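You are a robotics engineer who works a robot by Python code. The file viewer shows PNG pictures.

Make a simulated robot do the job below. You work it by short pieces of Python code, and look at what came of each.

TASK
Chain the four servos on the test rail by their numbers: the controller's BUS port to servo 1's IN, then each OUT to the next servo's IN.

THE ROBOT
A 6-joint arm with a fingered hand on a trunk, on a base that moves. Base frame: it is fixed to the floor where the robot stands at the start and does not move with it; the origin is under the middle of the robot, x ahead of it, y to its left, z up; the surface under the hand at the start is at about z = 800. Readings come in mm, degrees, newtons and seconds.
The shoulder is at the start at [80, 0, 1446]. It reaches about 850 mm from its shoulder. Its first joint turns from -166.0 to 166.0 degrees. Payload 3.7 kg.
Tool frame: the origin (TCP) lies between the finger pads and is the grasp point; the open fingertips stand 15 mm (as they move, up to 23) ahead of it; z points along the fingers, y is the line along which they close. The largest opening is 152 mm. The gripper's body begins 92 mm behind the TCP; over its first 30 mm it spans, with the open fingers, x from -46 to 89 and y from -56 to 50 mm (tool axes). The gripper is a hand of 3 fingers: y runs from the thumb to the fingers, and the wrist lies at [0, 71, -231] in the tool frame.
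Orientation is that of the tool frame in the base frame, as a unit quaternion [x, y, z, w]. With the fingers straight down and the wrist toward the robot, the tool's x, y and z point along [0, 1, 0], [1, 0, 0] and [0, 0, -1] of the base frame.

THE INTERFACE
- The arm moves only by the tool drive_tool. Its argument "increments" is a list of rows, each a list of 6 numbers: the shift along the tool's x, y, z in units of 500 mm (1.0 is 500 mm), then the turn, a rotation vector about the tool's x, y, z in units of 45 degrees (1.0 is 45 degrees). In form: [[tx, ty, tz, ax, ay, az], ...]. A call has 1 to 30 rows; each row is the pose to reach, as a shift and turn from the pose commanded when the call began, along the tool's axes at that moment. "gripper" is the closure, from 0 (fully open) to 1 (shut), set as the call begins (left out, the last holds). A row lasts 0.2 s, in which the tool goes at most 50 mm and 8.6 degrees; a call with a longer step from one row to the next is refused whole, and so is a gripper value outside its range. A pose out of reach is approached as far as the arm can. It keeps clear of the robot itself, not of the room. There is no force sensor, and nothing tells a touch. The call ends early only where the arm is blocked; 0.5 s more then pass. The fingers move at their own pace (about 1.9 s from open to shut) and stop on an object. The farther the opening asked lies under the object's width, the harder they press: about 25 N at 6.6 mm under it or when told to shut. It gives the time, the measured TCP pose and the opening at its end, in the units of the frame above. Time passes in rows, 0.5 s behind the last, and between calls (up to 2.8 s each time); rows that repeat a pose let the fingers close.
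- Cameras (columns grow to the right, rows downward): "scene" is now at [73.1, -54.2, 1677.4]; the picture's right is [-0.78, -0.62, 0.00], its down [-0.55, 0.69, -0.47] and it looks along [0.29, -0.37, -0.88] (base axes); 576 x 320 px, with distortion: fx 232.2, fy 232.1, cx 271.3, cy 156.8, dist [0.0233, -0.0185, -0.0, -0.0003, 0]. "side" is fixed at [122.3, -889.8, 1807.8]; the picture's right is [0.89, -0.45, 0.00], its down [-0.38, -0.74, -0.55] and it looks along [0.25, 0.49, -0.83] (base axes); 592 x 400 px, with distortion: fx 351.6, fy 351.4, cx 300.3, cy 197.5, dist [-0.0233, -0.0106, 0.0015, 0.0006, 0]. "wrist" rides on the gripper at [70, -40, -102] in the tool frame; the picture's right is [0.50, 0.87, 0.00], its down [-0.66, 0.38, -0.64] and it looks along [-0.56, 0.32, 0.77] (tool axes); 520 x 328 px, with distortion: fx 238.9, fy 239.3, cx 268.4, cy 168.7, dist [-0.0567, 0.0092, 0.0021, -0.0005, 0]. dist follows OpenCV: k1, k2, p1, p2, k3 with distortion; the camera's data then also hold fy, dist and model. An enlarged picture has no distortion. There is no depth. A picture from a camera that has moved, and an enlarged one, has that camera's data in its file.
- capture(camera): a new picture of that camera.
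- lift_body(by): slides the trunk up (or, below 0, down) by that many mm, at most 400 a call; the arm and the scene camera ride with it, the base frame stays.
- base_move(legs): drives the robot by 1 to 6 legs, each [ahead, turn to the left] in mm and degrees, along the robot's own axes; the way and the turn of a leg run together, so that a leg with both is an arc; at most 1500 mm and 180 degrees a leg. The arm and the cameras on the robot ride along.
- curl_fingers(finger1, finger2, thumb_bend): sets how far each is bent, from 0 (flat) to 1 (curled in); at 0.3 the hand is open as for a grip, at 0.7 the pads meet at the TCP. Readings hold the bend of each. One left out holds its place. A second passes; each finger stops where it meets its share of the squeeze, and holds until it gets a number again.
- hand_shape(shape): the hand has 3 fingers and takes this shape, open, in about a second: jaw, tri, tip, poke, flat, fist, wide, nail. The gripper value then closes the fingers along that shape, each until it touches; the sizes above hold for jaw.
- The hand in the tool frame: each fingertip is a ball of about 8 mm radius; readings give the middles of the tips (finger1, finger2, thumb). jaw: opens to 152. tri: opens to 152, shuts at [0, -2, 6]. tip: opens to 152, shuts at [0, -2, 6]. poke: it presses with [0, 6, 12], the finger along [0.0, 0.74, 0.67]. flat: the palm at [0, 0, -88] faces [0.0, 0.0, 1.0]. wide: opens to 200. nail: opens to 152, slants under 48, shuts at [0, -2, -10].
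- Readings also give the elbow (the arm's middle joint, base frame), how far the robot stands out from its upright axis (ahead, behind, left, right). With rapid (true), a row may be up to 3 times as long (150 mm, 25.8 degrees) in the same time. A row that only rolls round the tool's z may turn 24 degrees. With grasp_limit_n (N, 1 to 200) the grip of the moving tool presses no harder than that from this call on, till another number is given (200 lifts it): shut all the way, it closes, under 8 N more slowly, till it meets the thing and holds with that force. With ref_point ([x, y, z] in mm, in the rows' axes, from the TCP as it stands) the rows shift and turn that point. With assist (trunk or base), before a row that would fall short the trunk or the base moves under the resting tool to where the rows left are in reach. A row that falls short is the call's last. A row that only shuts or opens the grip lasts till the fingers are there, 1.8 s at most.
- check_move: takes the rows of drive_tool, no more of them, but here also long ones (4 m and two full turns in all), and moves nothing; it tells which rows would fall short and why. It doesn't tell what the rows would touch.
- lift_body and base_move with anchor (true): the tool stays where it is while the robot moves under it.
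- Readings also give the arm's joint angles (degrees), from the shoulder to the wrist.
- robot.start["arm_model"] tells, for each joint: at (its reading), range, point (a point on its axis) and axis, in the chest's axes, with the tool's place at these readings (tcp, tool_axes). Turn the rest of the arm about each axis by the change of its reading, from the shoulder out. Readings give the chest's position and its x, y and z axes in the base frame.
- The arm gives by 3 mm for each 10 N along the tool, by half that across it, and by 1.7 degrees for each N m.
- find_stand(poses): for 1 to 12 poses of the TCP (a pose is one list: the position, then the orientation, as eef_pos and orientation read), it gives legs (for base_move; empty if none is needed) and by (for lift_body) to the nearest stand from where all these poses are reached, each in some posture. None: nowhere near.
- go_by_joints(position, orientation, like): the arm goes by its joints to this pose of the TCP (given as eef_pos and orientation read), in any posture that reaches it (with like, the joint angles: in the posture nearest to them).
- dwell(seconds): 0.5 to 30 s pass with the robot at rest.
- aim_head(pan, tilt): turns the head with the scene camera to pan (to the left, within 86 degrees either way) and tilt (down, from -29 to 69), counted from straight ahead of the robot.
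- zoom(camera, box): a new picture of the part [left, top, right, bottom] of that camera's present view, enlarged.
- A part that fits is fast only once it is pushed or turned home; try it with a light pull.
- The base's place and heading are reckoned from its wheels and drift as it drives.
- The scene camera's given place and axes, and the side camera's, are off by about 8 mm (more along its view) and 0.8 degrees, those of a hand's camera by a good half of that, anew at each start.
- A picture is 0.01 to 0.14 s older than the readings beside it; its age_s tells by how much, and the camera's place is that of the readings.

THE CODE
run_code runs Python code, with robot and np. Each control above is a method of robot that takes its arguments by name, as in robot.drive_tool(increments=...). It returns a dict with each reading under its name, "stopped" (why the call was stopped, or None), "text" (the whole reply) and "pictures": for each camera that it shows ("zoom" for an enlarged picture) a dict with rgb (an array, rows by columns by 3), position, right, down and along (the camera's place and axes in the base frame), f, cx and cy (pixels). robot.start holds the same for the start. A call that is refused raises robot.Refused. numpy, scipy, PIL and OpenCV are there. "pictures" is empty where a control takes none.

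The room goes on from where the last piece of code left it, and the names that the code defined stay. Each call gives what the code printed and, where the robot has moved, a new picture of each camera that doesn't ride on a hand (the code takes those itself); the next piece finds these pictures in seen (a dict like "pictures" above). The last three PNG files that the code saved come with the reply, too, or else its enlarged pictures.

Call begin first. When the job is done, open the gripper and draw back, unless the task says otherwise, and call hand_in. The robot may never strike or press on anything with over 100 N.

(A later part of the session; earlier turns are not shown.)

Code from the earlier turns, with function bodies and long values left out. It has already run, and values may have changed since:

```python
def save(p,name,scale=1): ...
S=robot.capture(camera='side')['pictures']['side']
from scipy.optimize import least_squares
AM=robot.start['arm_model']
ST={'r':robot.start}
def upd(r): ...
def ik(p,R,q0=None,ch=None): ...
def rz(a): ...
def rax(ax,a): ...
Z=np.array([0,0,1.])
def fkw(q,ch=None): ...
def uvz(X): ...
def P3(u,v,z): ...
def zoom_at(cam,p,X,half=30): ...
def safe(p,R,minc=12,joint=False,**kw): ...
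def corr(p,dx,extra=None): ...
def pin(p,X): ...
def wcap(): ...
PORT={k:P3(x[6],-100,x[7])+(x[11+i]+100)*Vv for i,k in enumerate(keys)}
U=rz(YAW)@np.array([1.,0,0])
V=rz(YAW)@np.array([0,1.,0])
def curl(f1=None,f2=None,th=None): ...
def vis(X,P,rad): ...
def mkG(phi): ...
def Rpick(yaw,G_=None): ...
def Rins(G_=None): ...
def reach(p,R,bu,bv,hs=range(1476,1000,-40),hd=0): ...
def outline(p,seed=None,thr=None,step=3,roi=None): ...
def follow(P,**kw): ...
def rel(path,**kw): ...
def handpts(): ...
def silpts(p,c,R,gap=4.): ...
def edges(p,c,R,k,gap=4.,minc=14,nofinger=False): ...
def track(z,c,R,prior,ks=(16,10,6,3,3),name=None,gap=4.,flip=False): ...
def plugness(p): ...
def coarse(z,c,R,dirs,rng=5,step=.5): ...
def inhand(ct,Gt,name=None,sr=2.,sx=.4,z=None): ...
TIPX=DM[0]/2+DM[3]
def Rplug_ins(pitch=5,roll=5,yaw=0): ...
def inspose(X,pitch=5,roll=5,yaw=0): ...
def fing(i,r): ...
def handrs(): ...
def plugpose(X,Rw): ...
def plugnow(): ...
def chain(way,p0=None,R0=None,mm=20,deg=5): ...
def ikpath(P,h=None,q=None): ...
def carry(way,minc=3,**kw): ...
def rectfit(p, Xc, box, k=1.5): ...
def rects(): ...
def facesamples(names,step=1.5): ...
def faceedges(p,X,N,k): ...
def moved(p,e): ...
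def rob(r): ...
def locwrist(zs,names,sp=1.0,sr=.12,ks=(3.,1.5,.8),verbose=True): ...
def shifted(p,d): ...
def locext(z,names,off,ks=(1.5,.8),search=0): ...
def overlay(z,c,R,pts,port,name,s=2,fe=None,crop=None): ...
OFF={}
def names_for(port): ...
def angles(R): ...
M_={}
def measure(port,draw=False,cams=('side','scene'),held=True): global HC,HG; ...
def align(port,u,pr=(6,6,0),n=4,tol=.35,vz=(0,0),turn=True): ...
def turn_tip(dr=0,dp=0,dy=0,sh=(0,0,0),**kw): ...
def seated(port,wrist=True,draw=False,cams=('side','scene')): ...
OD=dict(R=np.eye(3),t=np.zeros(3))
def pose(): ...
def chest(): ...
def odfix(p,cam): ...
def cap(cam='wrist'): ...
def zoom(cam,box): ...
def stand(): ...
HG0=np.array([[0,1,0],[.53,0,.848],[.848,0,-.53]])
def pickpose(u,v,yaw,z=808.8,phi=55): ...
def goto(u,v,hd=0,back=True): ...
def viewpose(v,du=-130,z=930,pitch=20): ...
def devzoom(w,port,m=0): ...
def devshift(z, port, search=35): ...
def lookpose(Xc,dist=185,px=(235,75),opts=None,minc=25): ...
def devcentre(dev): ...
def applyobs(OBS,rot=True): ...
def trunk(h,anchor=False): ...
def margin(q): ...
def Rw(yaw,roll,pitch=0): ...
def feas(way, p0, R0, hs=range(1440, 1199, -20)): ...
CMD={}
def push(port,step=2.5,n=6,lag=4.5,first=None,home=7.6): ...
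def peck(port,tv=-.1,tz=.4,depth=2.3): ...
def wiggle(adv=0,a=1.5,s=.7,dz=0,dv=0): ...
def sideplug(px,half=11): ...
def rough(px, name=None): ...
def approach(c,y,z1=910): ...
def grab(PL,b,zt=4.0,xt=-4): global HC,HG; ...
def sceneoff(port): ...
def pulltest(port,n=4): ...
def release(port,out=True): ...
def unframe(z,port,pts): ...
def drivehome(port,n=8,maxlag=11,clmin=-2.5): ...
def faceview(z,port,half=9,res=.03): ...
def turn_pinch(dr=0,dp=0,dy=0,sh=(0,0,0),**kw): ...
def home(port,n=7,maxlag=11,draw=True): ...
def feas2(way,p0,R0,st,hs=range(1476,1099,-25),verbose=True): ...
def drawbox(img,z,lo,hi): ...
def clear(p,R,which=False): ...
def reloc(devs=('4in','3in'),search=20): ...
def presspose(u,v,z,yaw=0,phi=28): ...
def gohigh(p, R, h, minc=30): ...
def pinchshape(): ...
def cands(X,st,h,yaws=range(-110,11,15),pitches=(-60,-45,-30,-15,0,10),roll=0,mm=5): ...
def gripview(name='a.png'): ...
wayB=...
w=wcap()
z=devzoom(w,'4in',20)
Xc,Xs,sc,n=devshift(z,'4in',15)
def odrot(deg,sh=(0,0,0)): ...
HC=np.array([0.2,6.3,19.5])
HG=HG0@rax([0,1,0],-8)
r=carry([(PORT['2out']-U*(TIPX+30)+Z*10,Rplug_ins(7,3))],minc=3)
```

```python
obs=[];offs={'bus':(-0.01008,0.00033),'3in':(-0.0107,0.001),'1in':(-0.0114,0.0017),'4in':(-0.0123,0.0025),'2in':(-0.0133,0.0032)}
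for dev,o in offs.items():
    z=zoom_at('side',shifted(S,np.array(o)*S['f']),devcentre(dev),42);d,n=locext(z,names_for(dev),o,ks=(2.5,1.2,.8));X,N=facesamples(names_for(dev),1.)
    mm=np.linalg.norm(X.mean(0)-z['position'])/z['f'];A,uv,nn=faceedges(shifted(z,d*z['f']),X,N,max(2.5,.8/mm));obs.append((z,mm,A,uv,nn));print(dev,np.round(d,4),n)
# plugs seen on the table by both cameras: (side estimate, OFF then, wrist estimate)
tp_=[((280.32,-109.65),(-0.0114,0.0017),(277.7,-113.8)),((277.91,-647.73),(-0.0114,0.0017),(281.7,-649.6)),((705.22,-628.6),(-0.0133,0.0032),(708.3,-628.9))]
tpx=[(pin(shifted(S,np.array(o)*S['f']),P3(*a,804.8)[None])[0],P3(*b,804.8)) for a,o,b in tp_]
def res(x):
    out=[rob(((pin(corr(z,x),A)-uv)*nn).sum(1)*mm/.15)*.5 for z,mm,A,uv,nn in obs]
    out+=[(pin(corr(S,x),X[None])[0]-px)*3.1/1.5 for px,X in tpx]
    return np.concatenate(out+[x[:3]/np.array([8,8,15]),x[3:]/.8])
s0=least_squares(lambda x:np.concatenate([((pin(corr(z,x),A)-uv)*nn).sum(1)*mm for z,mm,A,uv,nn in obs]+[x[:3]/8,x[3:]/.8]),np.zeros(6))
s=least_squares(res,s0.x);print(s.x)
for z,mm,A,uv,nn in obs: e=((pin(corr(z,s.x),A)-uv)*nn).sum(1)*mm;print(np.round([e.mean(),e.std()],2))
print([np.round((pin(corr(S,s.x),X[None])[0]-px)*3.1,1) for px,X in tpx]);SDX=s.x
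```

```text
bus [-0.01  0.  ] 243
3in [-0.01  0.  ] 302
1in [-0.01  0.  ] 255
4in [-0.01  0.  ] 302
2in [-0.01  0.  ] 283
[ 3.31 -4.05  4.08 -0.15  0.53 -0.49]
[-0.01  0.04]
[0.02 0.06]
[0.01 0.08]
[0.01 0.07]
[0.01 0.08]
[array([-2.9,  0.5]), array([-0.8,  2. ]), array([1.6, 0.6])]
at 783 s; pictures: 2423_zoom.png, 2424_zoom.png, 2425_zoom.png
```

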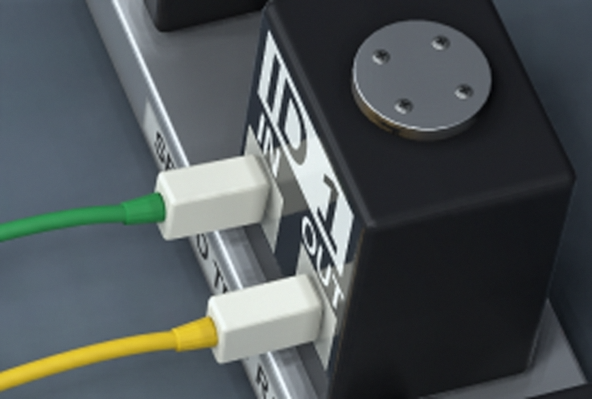

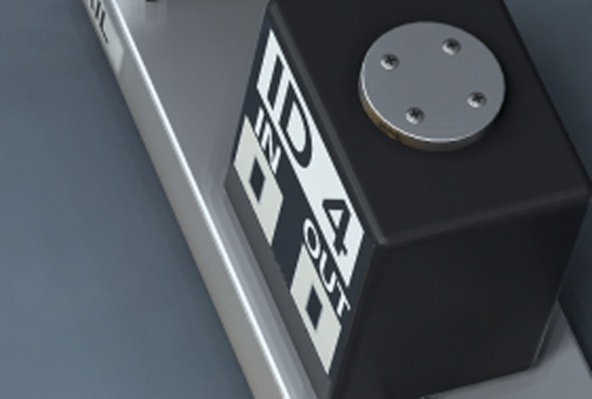

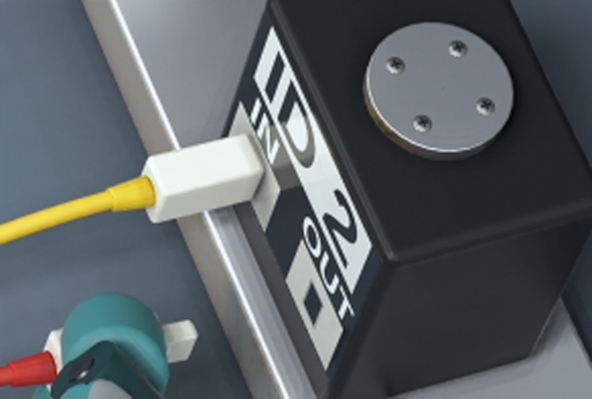

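```python
print([np.round(np.array(o[0]['along'])-S['along'],4).tolist() for o in obs])
S_raw=S;S=corr(S_raw,SDX);OFF['side']=np.zeros(2)
_odfix=odfix
def odfix(p,cam):
    p=_odfix(p,cam)
    return corr(p,SDX) if cam=='side' else p
sceneoff('2out')
for k in range(4): measure('2out',draw=k==3)
print(HC,np.round(HG,2).tolist())
```

```text
[[0.0, 0.0, 0.0], [0.0, 0.0, 0.0], [0.0, 0.0, 0.0], [0.0, 0.0, 0.0], [0.0, 0.0, 0.0]]
cams [-0.0034, -0.0073] 237 [-0.0001, 0.0001] 238
tip [-29.18  -1.59   3.8 ] pitch,roll,yaw [ 8.3  6.6 -1. ] | hand shift [-0.4   0.19  0.64] n 128 [('wrist', 77), ('side', 51), ('scene', 29)] fix [-0.9 -0.2 -0.4]
tip [-29.19  -1.6    3.82] pitch,roll,yaw [ 8.3  6.6 -1. ] | hand shift [ 0.01 -0.   -0.  ] n 128 [('wrist', 78), ('side', 51), ('scene', 29)] fix [-0.9 -0.2 -0.4]
tip [-29.34  -1.78   4.18] pitch,roll,yaw [ 8.4  6.6 -1.5] | hand shift [ 0.42 -0.1  -0.72] n 128 [('wrist', 78), ('side', 51), ('scene', 28)] fix [-0.5  0.2 -0.5]
tip [-29.37  -1.82   4.3 ] pitch,roll,yaw [ 8.2  6.8 -1.5] | hand shift [ 0.06 -0.01 -0.06] n 128 [('wrist', 78), ('side', 51), ('scene', 29)] fix [-0.5  0.2 -0.5]
[-0.82  7.32 20.8 ] [[-0.02, 1.0, 0.06], [0.66, -0.03, 0.75], [0.75, 0.06, -0.66]]
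at 783 s; pictures: a.png, b.png, c.png
```

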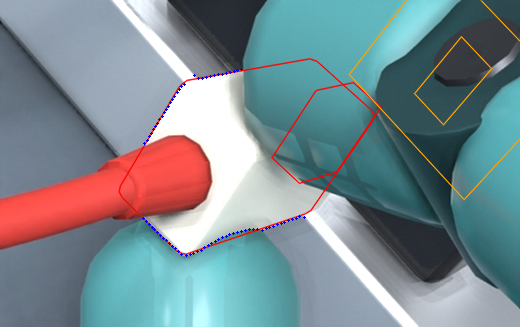

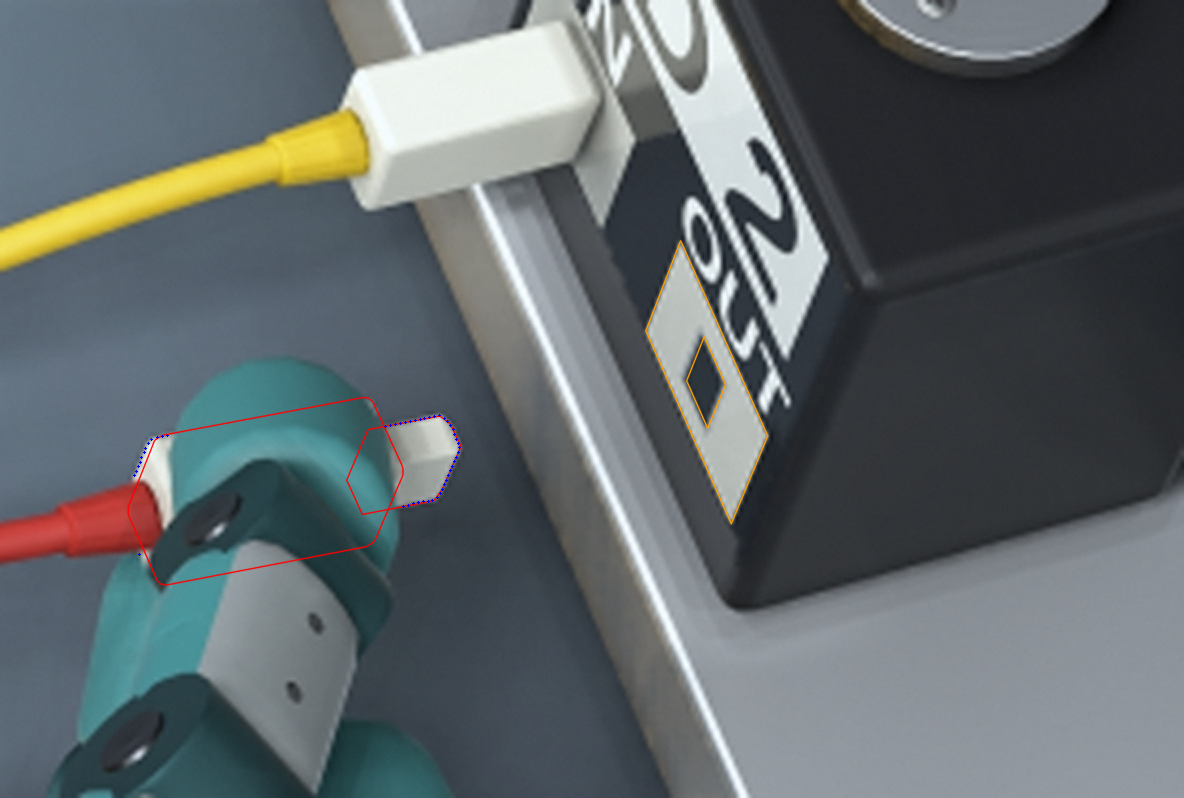

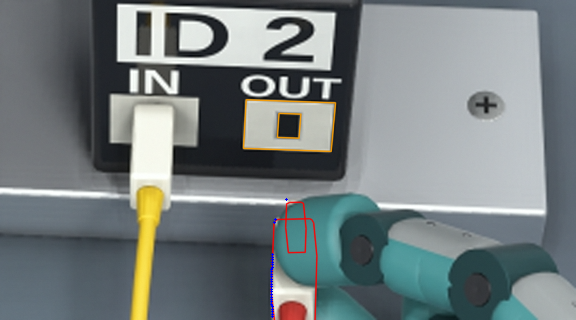

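```python
tip=align('2out',-12,pr=(7,4,0),n=1,vz=(-.2,2))
for k in range(2): measure('2out')
for pr in[(5,3),(6,3),(7,3),(7,2)]: print(pr,clear(*inspose(PORT['2out']+Z*.4,*pr)))
tip=align('2out',-2,pr=(6.5,3,0),n=3,tol=.4,vz=(-.2,.5));print(clear(*pose()),HC,np.round(HG[0],2))
assert abs(tip[1]+.2)<1.2 and abs(tip[2]-.5)<1.3
tip=peck('2out',tv=-.2,tz=.5,depth=2.3);print(clear(*pose()));measure('2out',draw=True)
save(dict(rgb=faceview(M_['views'][1][1],'2out')),'c.png')
```

```text
tip [-29.32  -1.77   4.2 ] pitch,roll,yaw [ 8.3  6.7 -1.4] | hand shift [-0.07  0.01  0.11] n 128 [('wrist', 77), ('side', 52), ('scene', 29)] fix [-0.5  0.1 -0.5]
tip [-12.31   0.04   0.97] pitch,roll,yaw [ 6.4  3.6 -0.4] | hand shift [ 0.23 -0.   -0.26] n 132 [('wrist', 84), ('side', 45), ('scene', 54)] fix [-1.1  0.1 -1.1]
tip [-12.31   0.04   0.99] pitch,roll,yaw [ 6.3  3.6 -0.4] | hand shift [ 0.02  0.   -0.03] n 132 [('wrist', 86), ('side', 45), ('scene', 54)] fix [-1.1  0.2 -1.1]
tip [-12.32   0.03   1.02] pitch,roll,yaw [ 6.2  3.7 -0.4] | hand shift [-0.   -0.    0.01] n 132 [('wrist', 84), ('side', 45), ('scene', 55)] fix [-1.1  0.1 -1.1]
(5, 3) [ -1.39  14.36 232.38]
(6, 3) [ -0.39  14.79 232.33]
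(7, 3) [  0.63  15.23 232.28]
(7, 2) [ -0.24  15.16 232.37]
tip [-12.32   0.03   1.02] pitch,roll,yaw [ 6.3  3.7 -0.3] | hand shift [ 0.01  0.   -0.02] n 132 [('wrist', 84), ('side', 45), ('scene', 55)] fix [-1.1  0.2 -1.1]
tip [-1.85 -0.52  0.02] pitch,roll,yaw [ 6.1  3.5 -0.4] | hand shift [ 0.08 -0.03 -0.09] n 129 [('wrist', 88), ('side', 49), ('scene', 51)] fix [-0.9  0.4 -0.3]
[  1.05  15.73 232.91] [-0.56  7.3  20.52] [-0.01  1.    0.05]
tip [0.6  0.36 0.51] pitch,roll,yaw [7.8 4.3 1.3] | hand shift [-0.53 -0.52 -0.31] n 125 [('wrist', 83), ('side', 18), ('scene', 38)] fix [-0.9  0.2 -0.9]
[  4.22  14.38 229.43]
tip [ 0.46  0.58 -0.04] pitch,roll,yaw [9.  3.6 1.7] | hand shift [-0.13 -0.09  0.01] n 125 [('wrist', 81), ('side', 18), ('scene', 40)] fix [-0.9  0.2 -0.9]
at 787 s; pictures: scene, side, a.png, b.png, c.png
```

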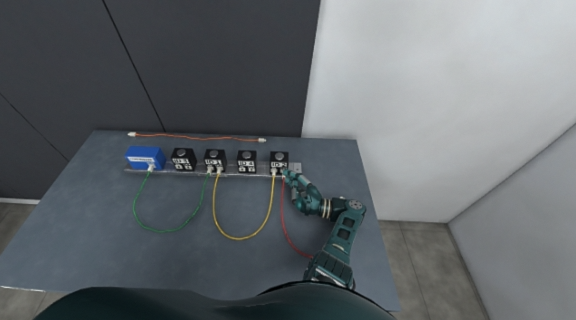

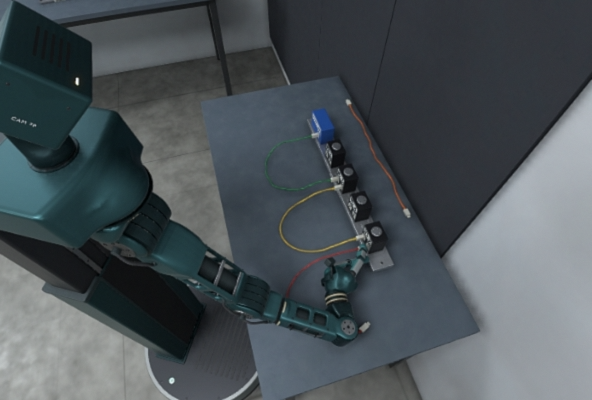

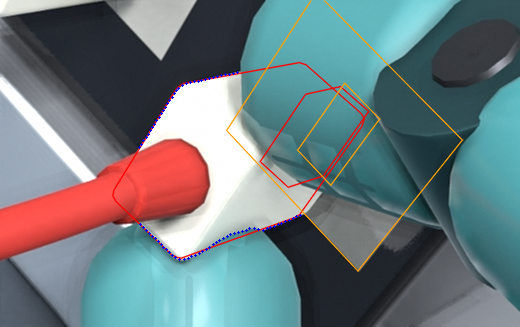

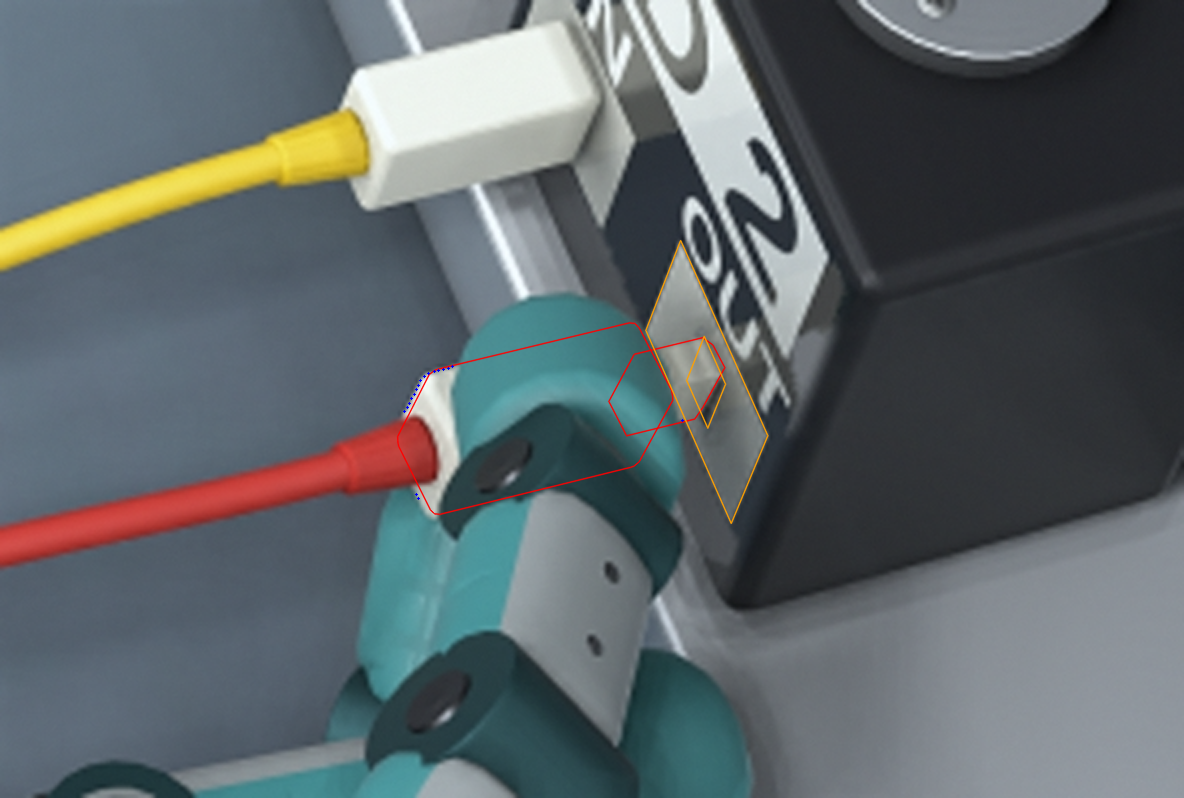

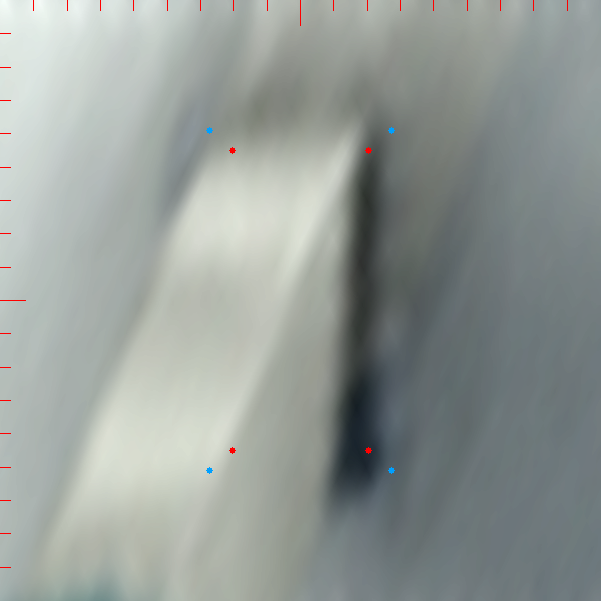

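```python
rel([P3(-1.2,0,-.5),P3(-1.2,-.3,-2.2),P3(.8,-.3,-2.2)],mm=1);CMD['u']+=.8;measure('2out');measure('2out',draw=True);print(clear(*pose()),CMD)
save(dict(rgb=faceview(M_['views'][1][1],'2out')),'c.png')
```

```text
tip [ 0.86  0.63 -1.04] pitch,roll,yaw [7.4 2.3 2.3] | hand shift [ 0.14 -0.16 -0.05] n 128 [('wrist', 84), ('side', 17), ('scene', 36)] fix [-1.   0.6 -0.8]
tip [ 0.7  -0.09  0.17] pitch,roll,yaw [5.5 1.1 1.1] | hand shift [ 0.54  0.03 -0.45] n 128 [('wrist', 86), ('side', 19), ('scene', 33)] fix [-1.   0.6 -0.8]
[  1.02  12.12 228.35] {'u': 3.0999999999999996}
at 789 s; pictures: scene, side, a.png, b.png, c.png
```

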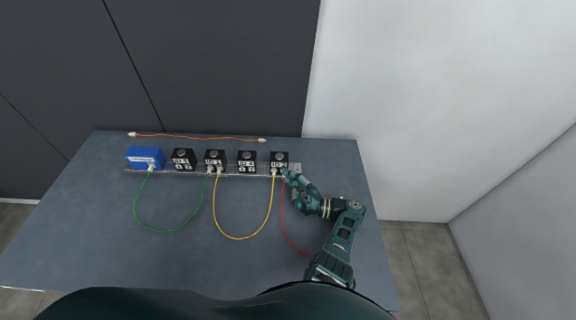

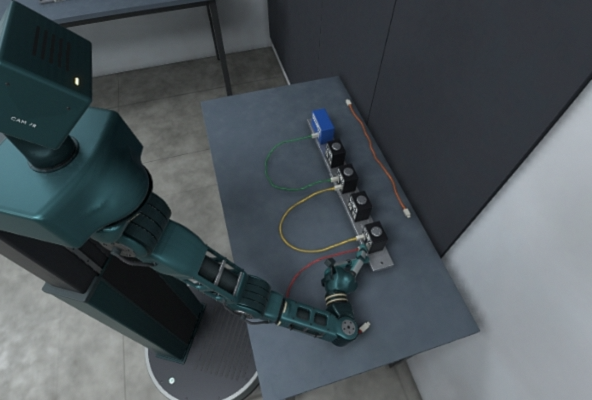

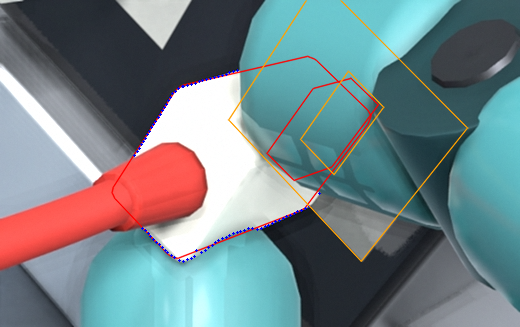

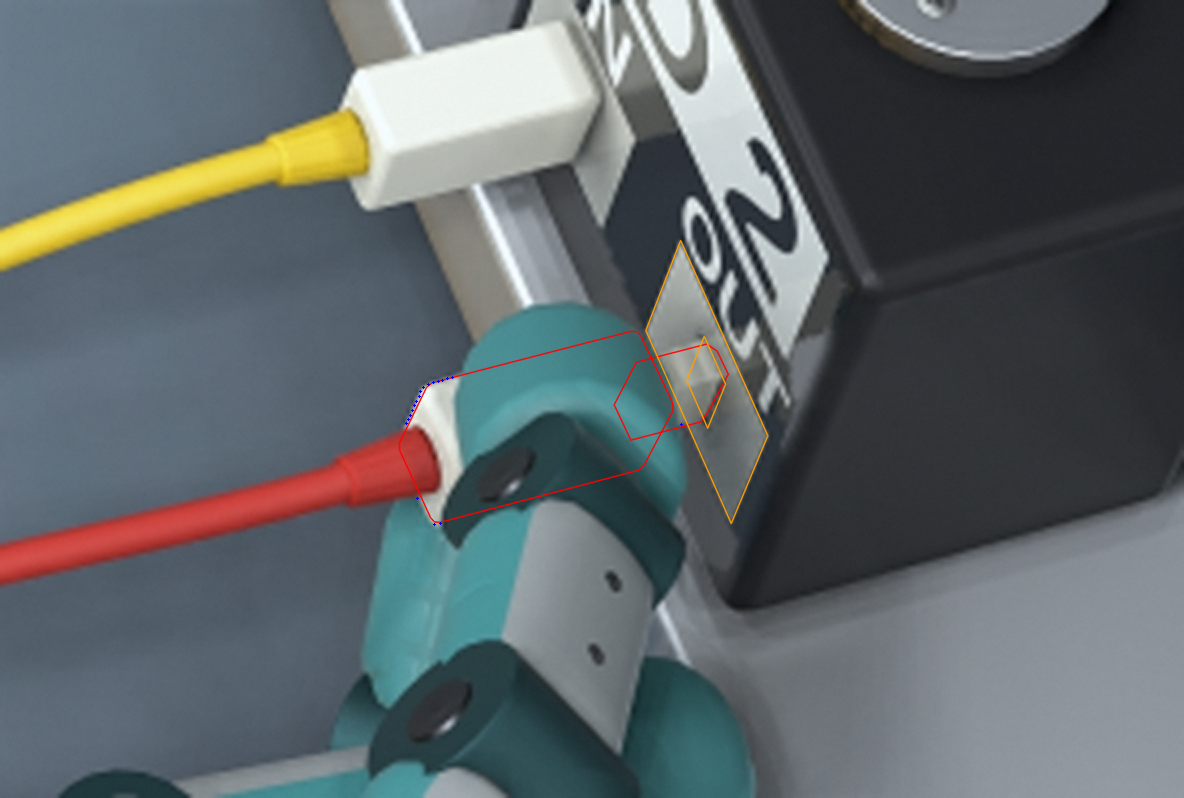

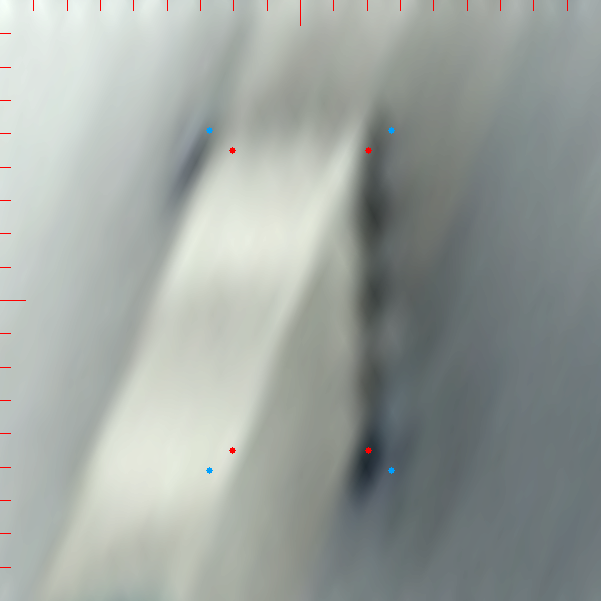

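```python
turn_pinch(0,3,0,sh=(0.3,0,-1.2));CMD['u']+=.3;measure('2out');print(clear(*pose()),np.round(HG[0],2));f1=faceview(M_['views'][1][1],'2out')
turn_tip(1.5,-.5,0,sh=(1.8,0,0));CMD['u']+=1.8;measure('2out',draw=True);print(clear(*pose()),CMD,np.round(HG[0],2),HC)
save(dict(rgb=np.hstack([f1,faceview(M_['views'][1][1],'2out')])),'c.png')
```

```text
tip [ 1.18  0.46 -1.31] pitch,roll,yaw [8.3 1.7 0.9] | hand shift [-0.19  0.13  0.2 ] n 128 [('wrist', 87), ('side', 20), ('scene', 35)] fix [-0.9  0.4 -1.4]
[  3.86  12.94 228.58] [0.01 1.   0.02]
tip [ 2.05 -0.18 -0.02] pitch,roll,yaw [ 4.9 -0.2  2.9] | hand shift [ 0.43 -0.35 -0.47] n 131 [('wrist', 88), ('side', 24), ('scene', 35)] fix [-1.7  1.  -0.9]
[  0.81  10.97 226.75] {'u': 5.199999999999999} [0.06 1.   0.02] [-0.3   6.33 19.45]
at 791 s; pictures: scene, side, a.png, b.png, c.png
```

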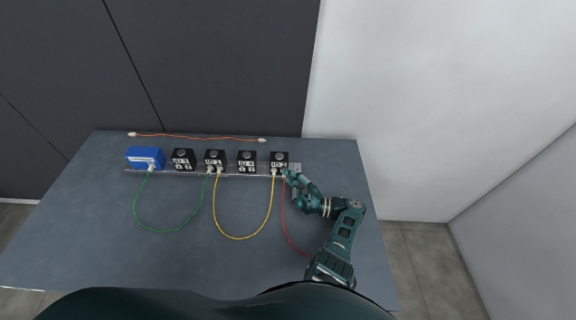

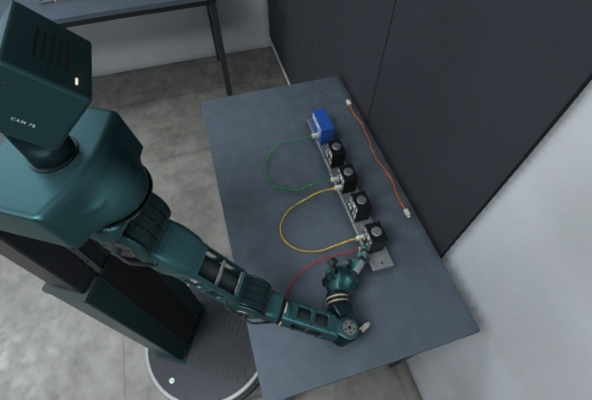

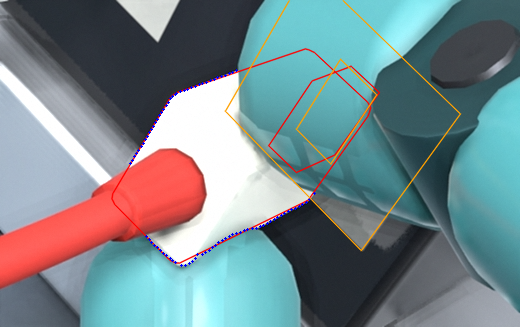

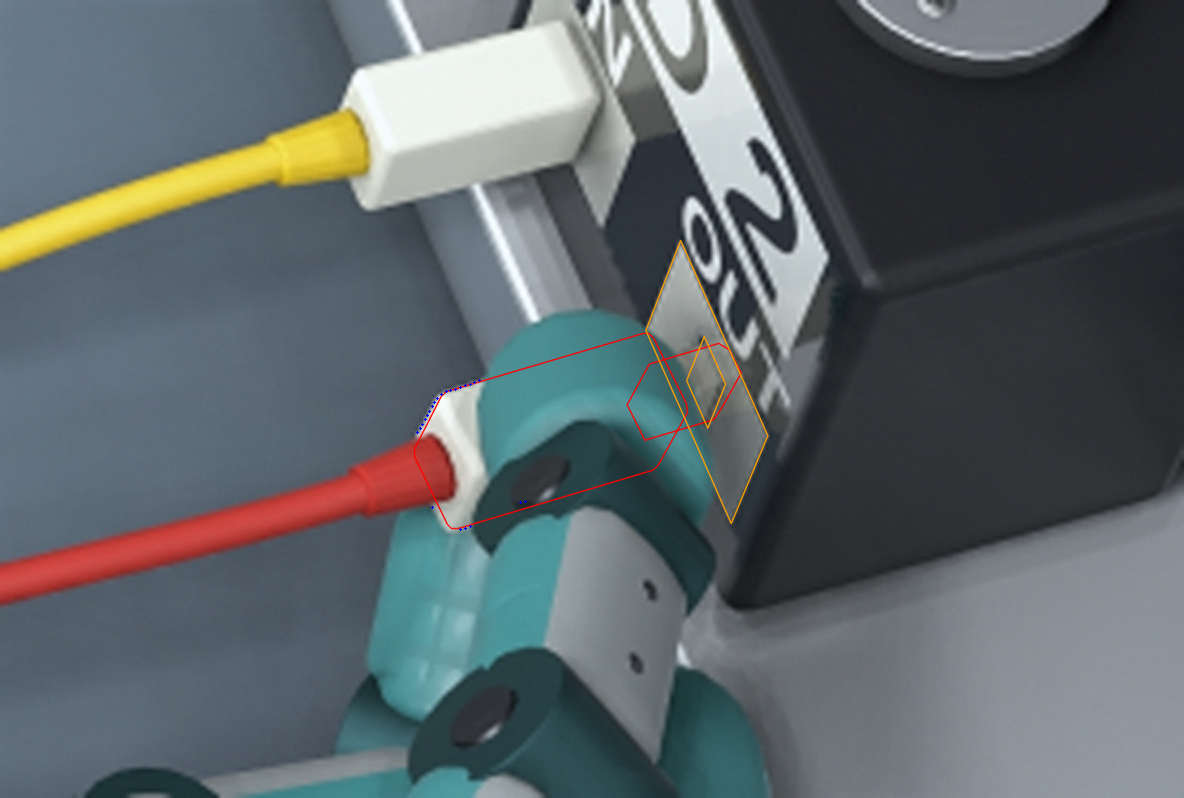

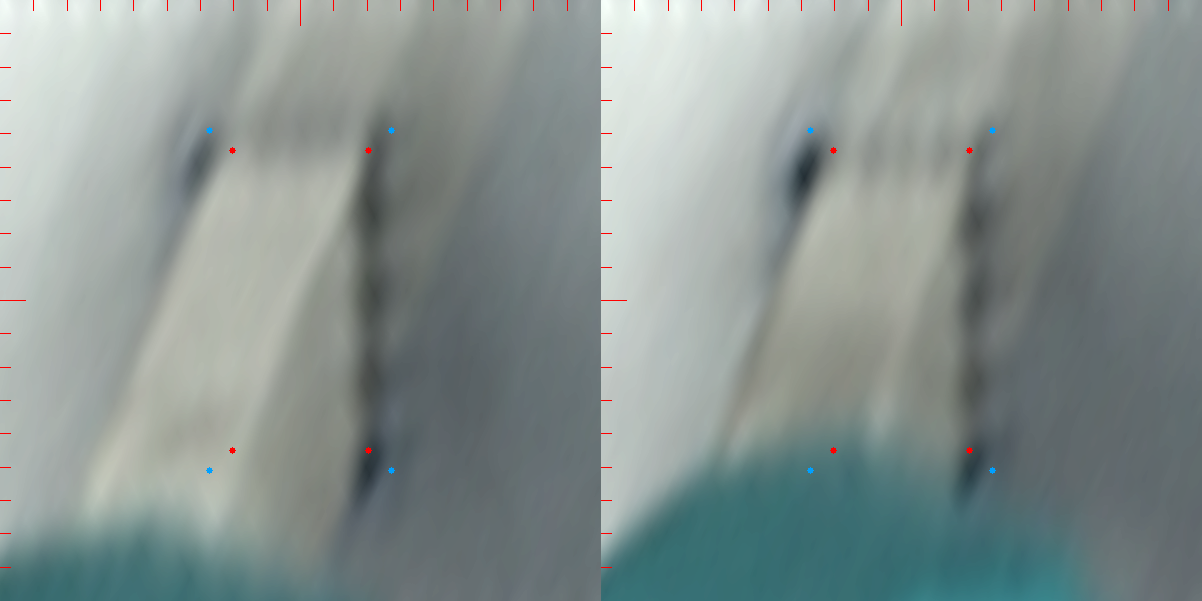

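```python
tip=home('2out',n=8)
```

```text
tip [ 2.7  -0.21 -0.05] pitch,roll,yaw [ 1.9  0.3 -0. ] | hand shift [ 0.15  0.04 -0.5 ] n 132 [('wrist', 90), ('side', 20), ('scene', 31)] fix [-0.1 -0.1 -0.7]
    7.0 [  0.51  11.43 227.9 ] [0.11 0.99 0.01] [-0.15  6.37 18.95]
tip [ 3.14 -0.18  0.01] pitch,roll,yaw [0.9 0.6 0. ] | hand shift [-0.1  -0.13 -0.24] n 130 [('wrist', 89), ('side', 22), ('scene', 31)] fix [-0.   0.4 -1.3]
    8.8 [  0.5   10.91 227.23] [0.12 0.99 0.01] [-0.25  6.24 18.7 ]
tip [ 3.75 -0.23 -0.01] pitch,roll,yaw [-0.3  1.1  0.7] | hand shift [-0.16 -0.31 -0.58] n 132 [('wrist', 90), ('side', 21), ('scene', 28)] fix [-0.6  0.1 -0.3]
    10.6 [ -0.19   8.56 224.99] [0.15 0.99 0.01] [-0.41  5.93 18.12]
tip [ 4.04 -0.09  0.09] pitch,roll,yaw [-0.5  0.6  2. ] | hand shift [-0.16 -0.57 -0.89] n 130 [('wrist', 92), ('side', 23), ('scene', 35)] fix [-1.8  0.6 -1. ]
    12.4 [  0.89   6.93 222.45] [0.15 0.99 0.01] [-0.57  5.36 17.24]
tip [ 9.06 -0.21  0.24] pitch,roll,yaw [ 1.1  2.4 -3.2] | hand shift [-0.03 -0.94 -0.63] n 126 [('wrist', 46), ('side', 25), ('scene', 27)] fix [-1.2 -0.2 -0.9]
    14.2 [  1.59   1.18 217.  ] [0.12 0.99 0.02] [-0.6   4.42 16.61]
tip [ 6.69 -0.18  0.2 ] pitch,roll,yaw [ 1.9  3.2 -2.5] | hand shift [-0.15 -1.98 -2.44] n 128 [('wrist', 82), ('side', 29), ('scene', 28)] fix [-1.  -0.8 -1. ]
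    16.0 [  1.32   1.69 217.43] [0.11 0.99 0.04] [-0.75  2.44 14.17]
tip [ 6.52 -0.01  0.34] pitch,roll,yaw [ 3.  -0.5  1.4] | hand shift [ 0.1  -0.6  -0.89] n 135 [('wrist', 88), ('side', 26), ('scene', 35)] fix [-1.5 -0.  -1.6]
    17.8 [  0.99   0.09 215.79] [0.09 1.   0.  ] [-0.65  1.85 13.28]
tip [6.53 0.12 0.36] pitch,roll,yaw [-0.5 -1.3  3.4] | hand shift [-0.25 -0.53 -1.23] n 143 [('wrist', 98), ('side', 25), ('scene', 35)] fix [-1.3  0.5 -1.5]
    19.6 [  0.01  -1.72 213.83] [ 0.15  0.99 -0.02] [-0.91  1.31 12.05]
tip [6.54 0.1  0.39] pitch,roll,yaw [-0.6 -1.2  3.3] | hand shift [ 0.01  0.   -0.02] n 143 [('wrist', 96), ('side', 24), ('scene', 33)] fix [-1.3  0.5 -1.5]
at 797 s; pictures: scene, side, a.png, b.png, c.png
```

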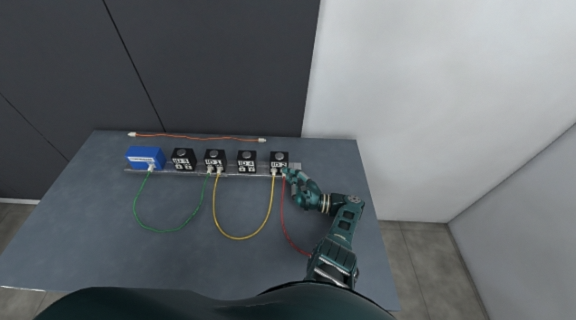

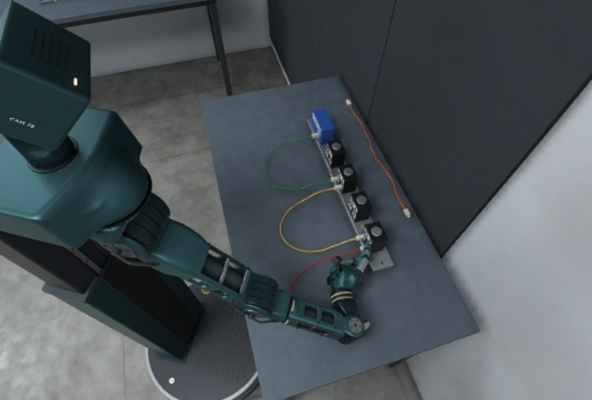

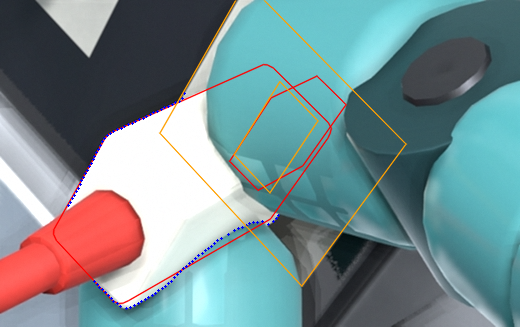

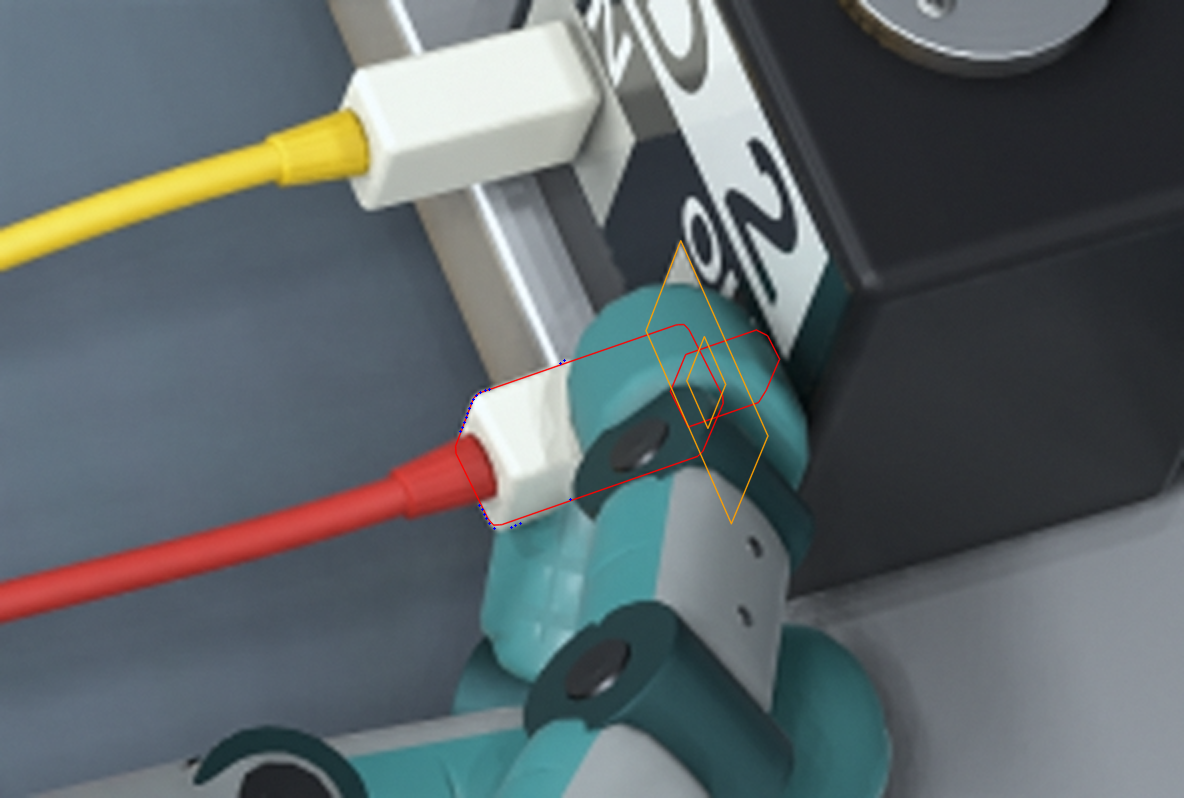

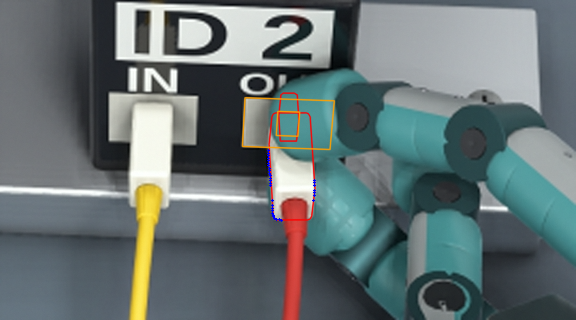

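```python
rel([P3(-3,.8,0),P3(-6,1.2,0)],mm=1.5);CMD['u']-=6;measure('2out');measure('2out')
r=curl(.61,.635);r=upd(robot.dwell(seconds=.5));print(r['fingertips']);dR=rax(U,-3)
r=rel([(P3(-3,-4,-.3),dR),(P3(-8,-14,.5),dR),(P3(-24,-26,8),dR),(P3(-45,-33,30),dR)],mm=6)
sceneoff('2out');seated('2in');seated('2out',draw=True)
save(zoom_at('side',S,PORT['2out']-U*12+V*17,30),'c.png',2)
```

```text
tip [6.62 0.05 0.33] pitch,roll,yaw [-1.1 -1.6 -3.2] | hand shift [1.01 1.11 2.2 ] n 129 [('wrist', 96), ('side', 37), ('scene', 33)] fix [-0.8  0.4 -1.3]
tip [ 6.66 -0.    0.34] pitch,roll,yaw [-1.2 -1.6 -3.4] | hand shift [-0.    0.03  0.  ] n 129 [('wrist', 98), ('side', 36), ('scene', 32)] fix [-0.7  0.4 -1.3]
[[15.6, 9.0, 10.5], [-14.9, 9.7, 8.5], [0.0, 35.1, -11.0]]
Traceback (most recent call last):
  File "code187", line 3, in <module>
    r=rel([(P3(-3,-4,-.3),dR),(P3(-8,-14,.5),dR),(P3(-24,-26,8),dR),(P3(-45,-33,30),dR)],mm=6)
  File "code67", line 17, in rel
    if 'out of' in r['text'] or 'short' in r['text']: raise Exception(r['text'][250:700])
                                                      ^^^^^^^^^^^^^^^^^^^^^^^^^^^^^^^^^^^
Exception: , 83.3, -115.0, 0.9]
elbow: [119.4, -604.5, 957.4]
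out of reach, approached as far as the arm can: row 13 (row 13: joint 5 at its end (1 is at the shoulder); short by 7.0 mm and 1.0 degrees)
joints allow a turn about the tool's z of: [160.0, -180.0]
trunk travel left (down, up): [-622.0, 218.0]
robot x, y, heading: [-43.8, -441.6, -40.8]
stands out: [542.0, 268.0, 304.0, 304.0]
chest position: [-46.0, -443.7, 1263.0]
chest axes: [[0.7575, -0.6528
at 803 s; pictures: scene, side, 2606_zoom.png, 2607_zoom.png, 2609_zoom.png
```

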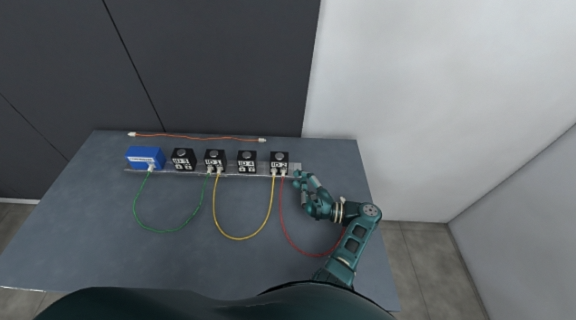

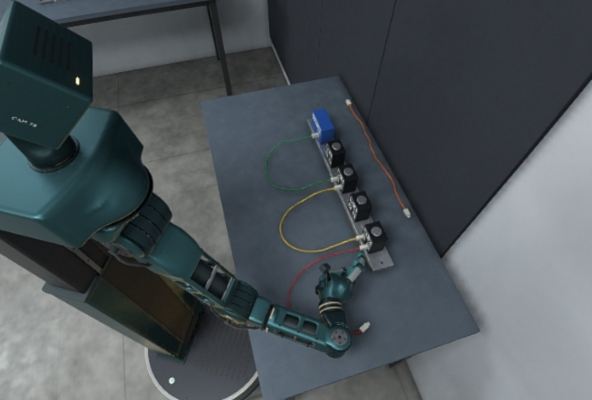

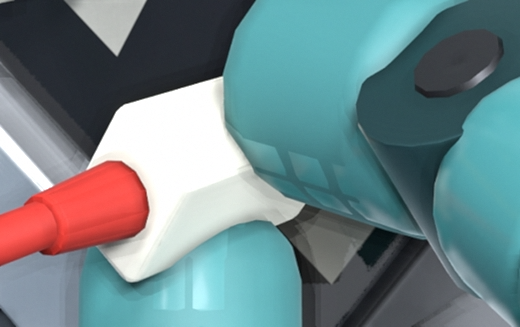

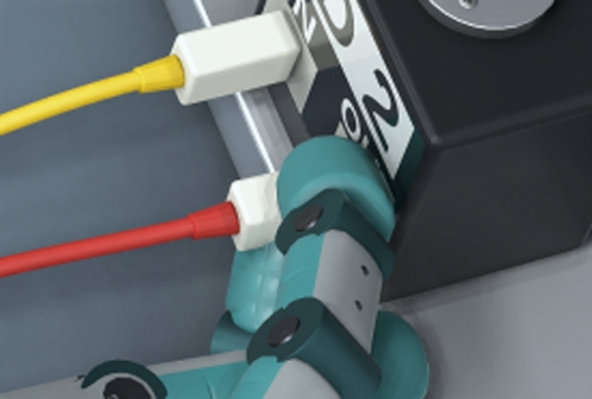

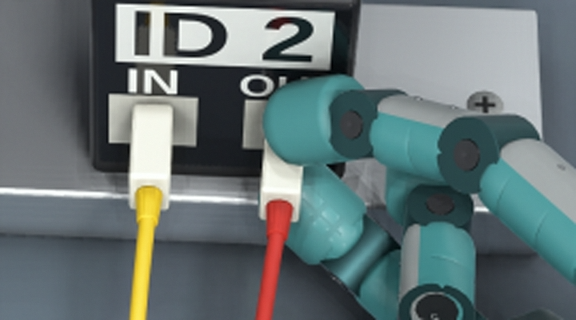

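```python
print(uvz(pose()[0]),clear(*pose()))
sceneoff('2out');seated('2in',wrist=False);seated('2out',wrist=False);seated('2out',draw=True)
save(zoom_at('side',S,PORT['2out']-U*12+V*17,30),'c.png',2)
```

```text
[ 553.66 -511.57  872.1 ] [ 18.1   46.12 255.77]
cams [-0.0032, -0.0074] 227 [-0.0001, 0.0] 225
2in seated tip [ 7.25 -0.05  0.13] pitch,roll,yaw [ 2.8  2.6 -0.4] [('side', 67), ('scene', 36)]
2out seated tip [ 6.67 -0.1  -0.13] pitch,roll,yaw [-1.8  1.8 -4.3] [('side', 75), ('scene', 42)]
2out seated tip [ 6.61 -0.01 -0.32] pitch,roll,yaw [ 0.1  2.6 -3.7] [('wrist', 56), ('side', 73), ('scene', 42)]
at 803 s; pictures: a.png, b.png, c.png
```

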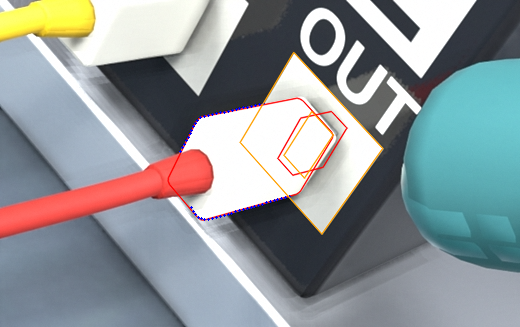

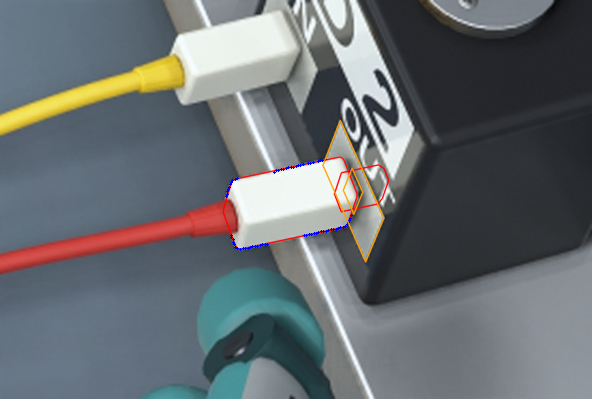

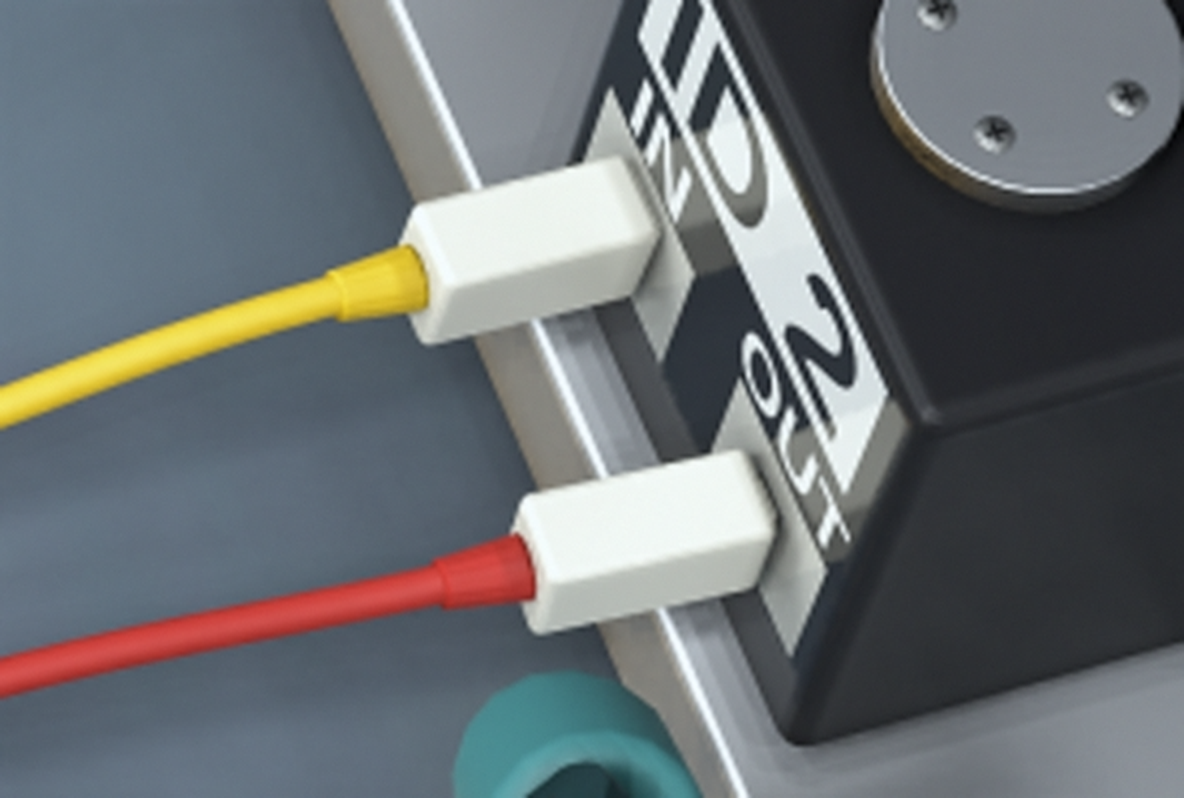

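```python
PT=np.array([0,6.3,6.3])
def forkpose(port,du,dv=0,dz=0,pitch=2,roll=9):
    R=Rplug_ins(pitch,roll,0)@HG0.T;return PORT[port]+P3(du,dv,dz)-R@PT,R
r=curl(.645,.645);print(r['fingertips'])
for a in[(-40,-25,10),(-37,-8,1),(-37,1.5,1)]: T_=forkpose('2out',*a);print(clear(*T_),ik(*T_))
r=safe(*forkpose('2out',-42,-25,10),minc=3)
def handfix(port):
    z=devzoom(wcap(),port,5);e,ob=locwrist([z],names_for(port),sp=1.5,verbose=False);tp,tR=moved(z,e)['tool'];return uvz(tp+tR@PT-PORT[port]),len(ob[0][2])
print(handfix('2out'));r=safe(*forkpose('2out',-38,-14,2),minc=1);print(handfix('2out'),clear(*pose()))
save(zoom('wrist',[215,105,335,181]),'a.png',2);save(zoom_at('side',S,PORT['2out']-U*25,35),'b.png',2)
```

```text
[[16.5, 9.8, 6.0], [-17.2, 9.8, 5.7], [0.0, 35.1, -11.0]]
Traceback (most recent call last):
  File "code189", line 5, in <module>
    for a in[(-40,-25,10),(-37,-8,1),(-37,1.5,1)]: T_=forkpose('2out',*a);print(clear(*T_),ik(*T_))
                                                                                           ~~^^^^^
  File "code4", line 31, in ik
    s=least_squares(f,np.clip(q0[JI],lo+.1,hi-.1),bounds=(lo,hi),max_nfev=60)
  File "code4", line 28, in f
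    q=np.zeros(7);q[JI]=x;a,B=fk(q)
                              ~~^^^
  File "code4", line 9, in fk
    P.append(R@PT[i]+t)
             ~^~~~~~
ValueError: matmul: Input operand 1 does not have enough dimensions (has 0, gufunc core with signature (n?,k),(k,m?)->(n?,m?) requires 1)
at 804 s; pictures: scene, side
```

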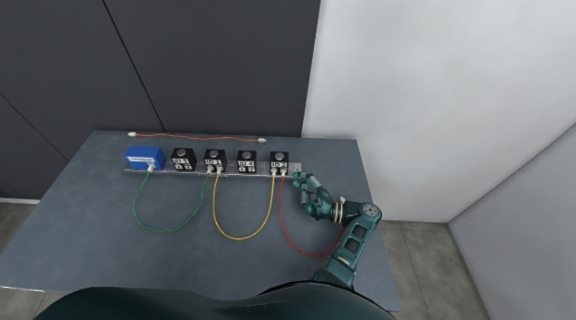

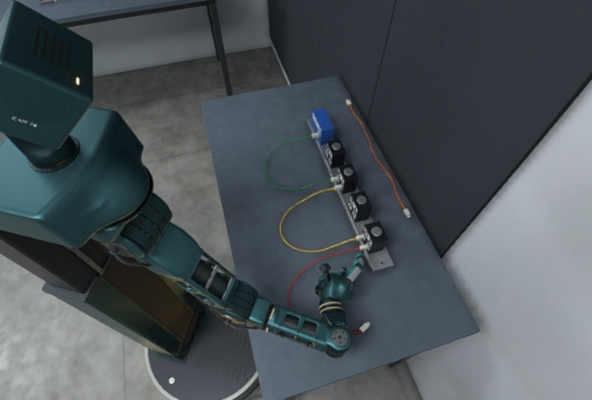

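```python
PT=np.array(AM['point']);FORK=np.array([0,6.3,6.3]);print(fkw(np.array(ST['r']['joint angles']))[0]-pose()[0])
def forkpose(port,du,dv=0,dz=0,pitch=2,roll=9):
    R=Rplug_ins(pitch,roll,0)@HG0.T;return PORT[port]+P3(du,dv,dz)-R@FORK,R
for a in[(-40,-25,10),(-37,-8,1),(-37,1.5,1)]: T_=forkpose('2out',*a);print(clear(*T_),ik(*T_))
r=safe(*forkpose('2out',-42,-25,10),minc=3)
def handfix(port):
    z=devzoom(wcap(),port,5);e,ob=locwrist([z],names_for(port),sp=1.5,verbose=False);tp,tR=moved(z,e)['tool'];return uvz(tp+tR@FORK-PORT[port]),len(ob[0][2])
print(handfix('2out'));r=safe(*forkpose('2out',-40,-14,3),minc=-1);print(handfix('2out'),clear(*pose()))
save(zoom('wrist',[215,105,335,181]),'a.png',2);save(zoom_at('side',S,PORT['2out']-U*25,35),'b.png',2)
```

```text
[0.51 0.49 0.71]
[  4.33  24.9  245.33] (array([   2.09,   14.99,    0.  ,   70.69,   79.55, -102.89,   -7.48]), 2.0555639115759862e-13)
[ -4.67  18.5  242.33] (array([  -0.37,   14.21,    0.  ,   69.83,   79.53, -100.19,   -8.67]), 2.2072262104744974e-13)
[ -4.67  18.5  242.33] (array([ -1.65,  13.33,   0.  ,  71.11,  79.77, -99.  ,  -8.04]), 2.732811943173466e-13)
(array([-42.44, -24.76,   8.39]), 170)
Traceback (most recent call last):
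  File "code191", line 8, in <module>
    print(handfix('2out'));r=safe(*forkpose('2out',-40,-14,3),minc=-1);print(handfix('2out'),clear(*pose()))
                             ~~~~^^^^^^^^^^^^^^^^^^^^^^^^^^^^^^^^^^^^^
  File "code17", line 27, in safe
    if c.min()<minc: raise Exception(f'clearance {c} joint={not ok}')
                     ^^^^^^^^^^^^^^^^^^^^^^^^^^^^^^^^^^^^^^^^^^^^^^^^
Exception: clearance [ -2.67  21.97 245.33] joint=False
at 805 s; pictures: scene, side, 2635_zoom.png
```

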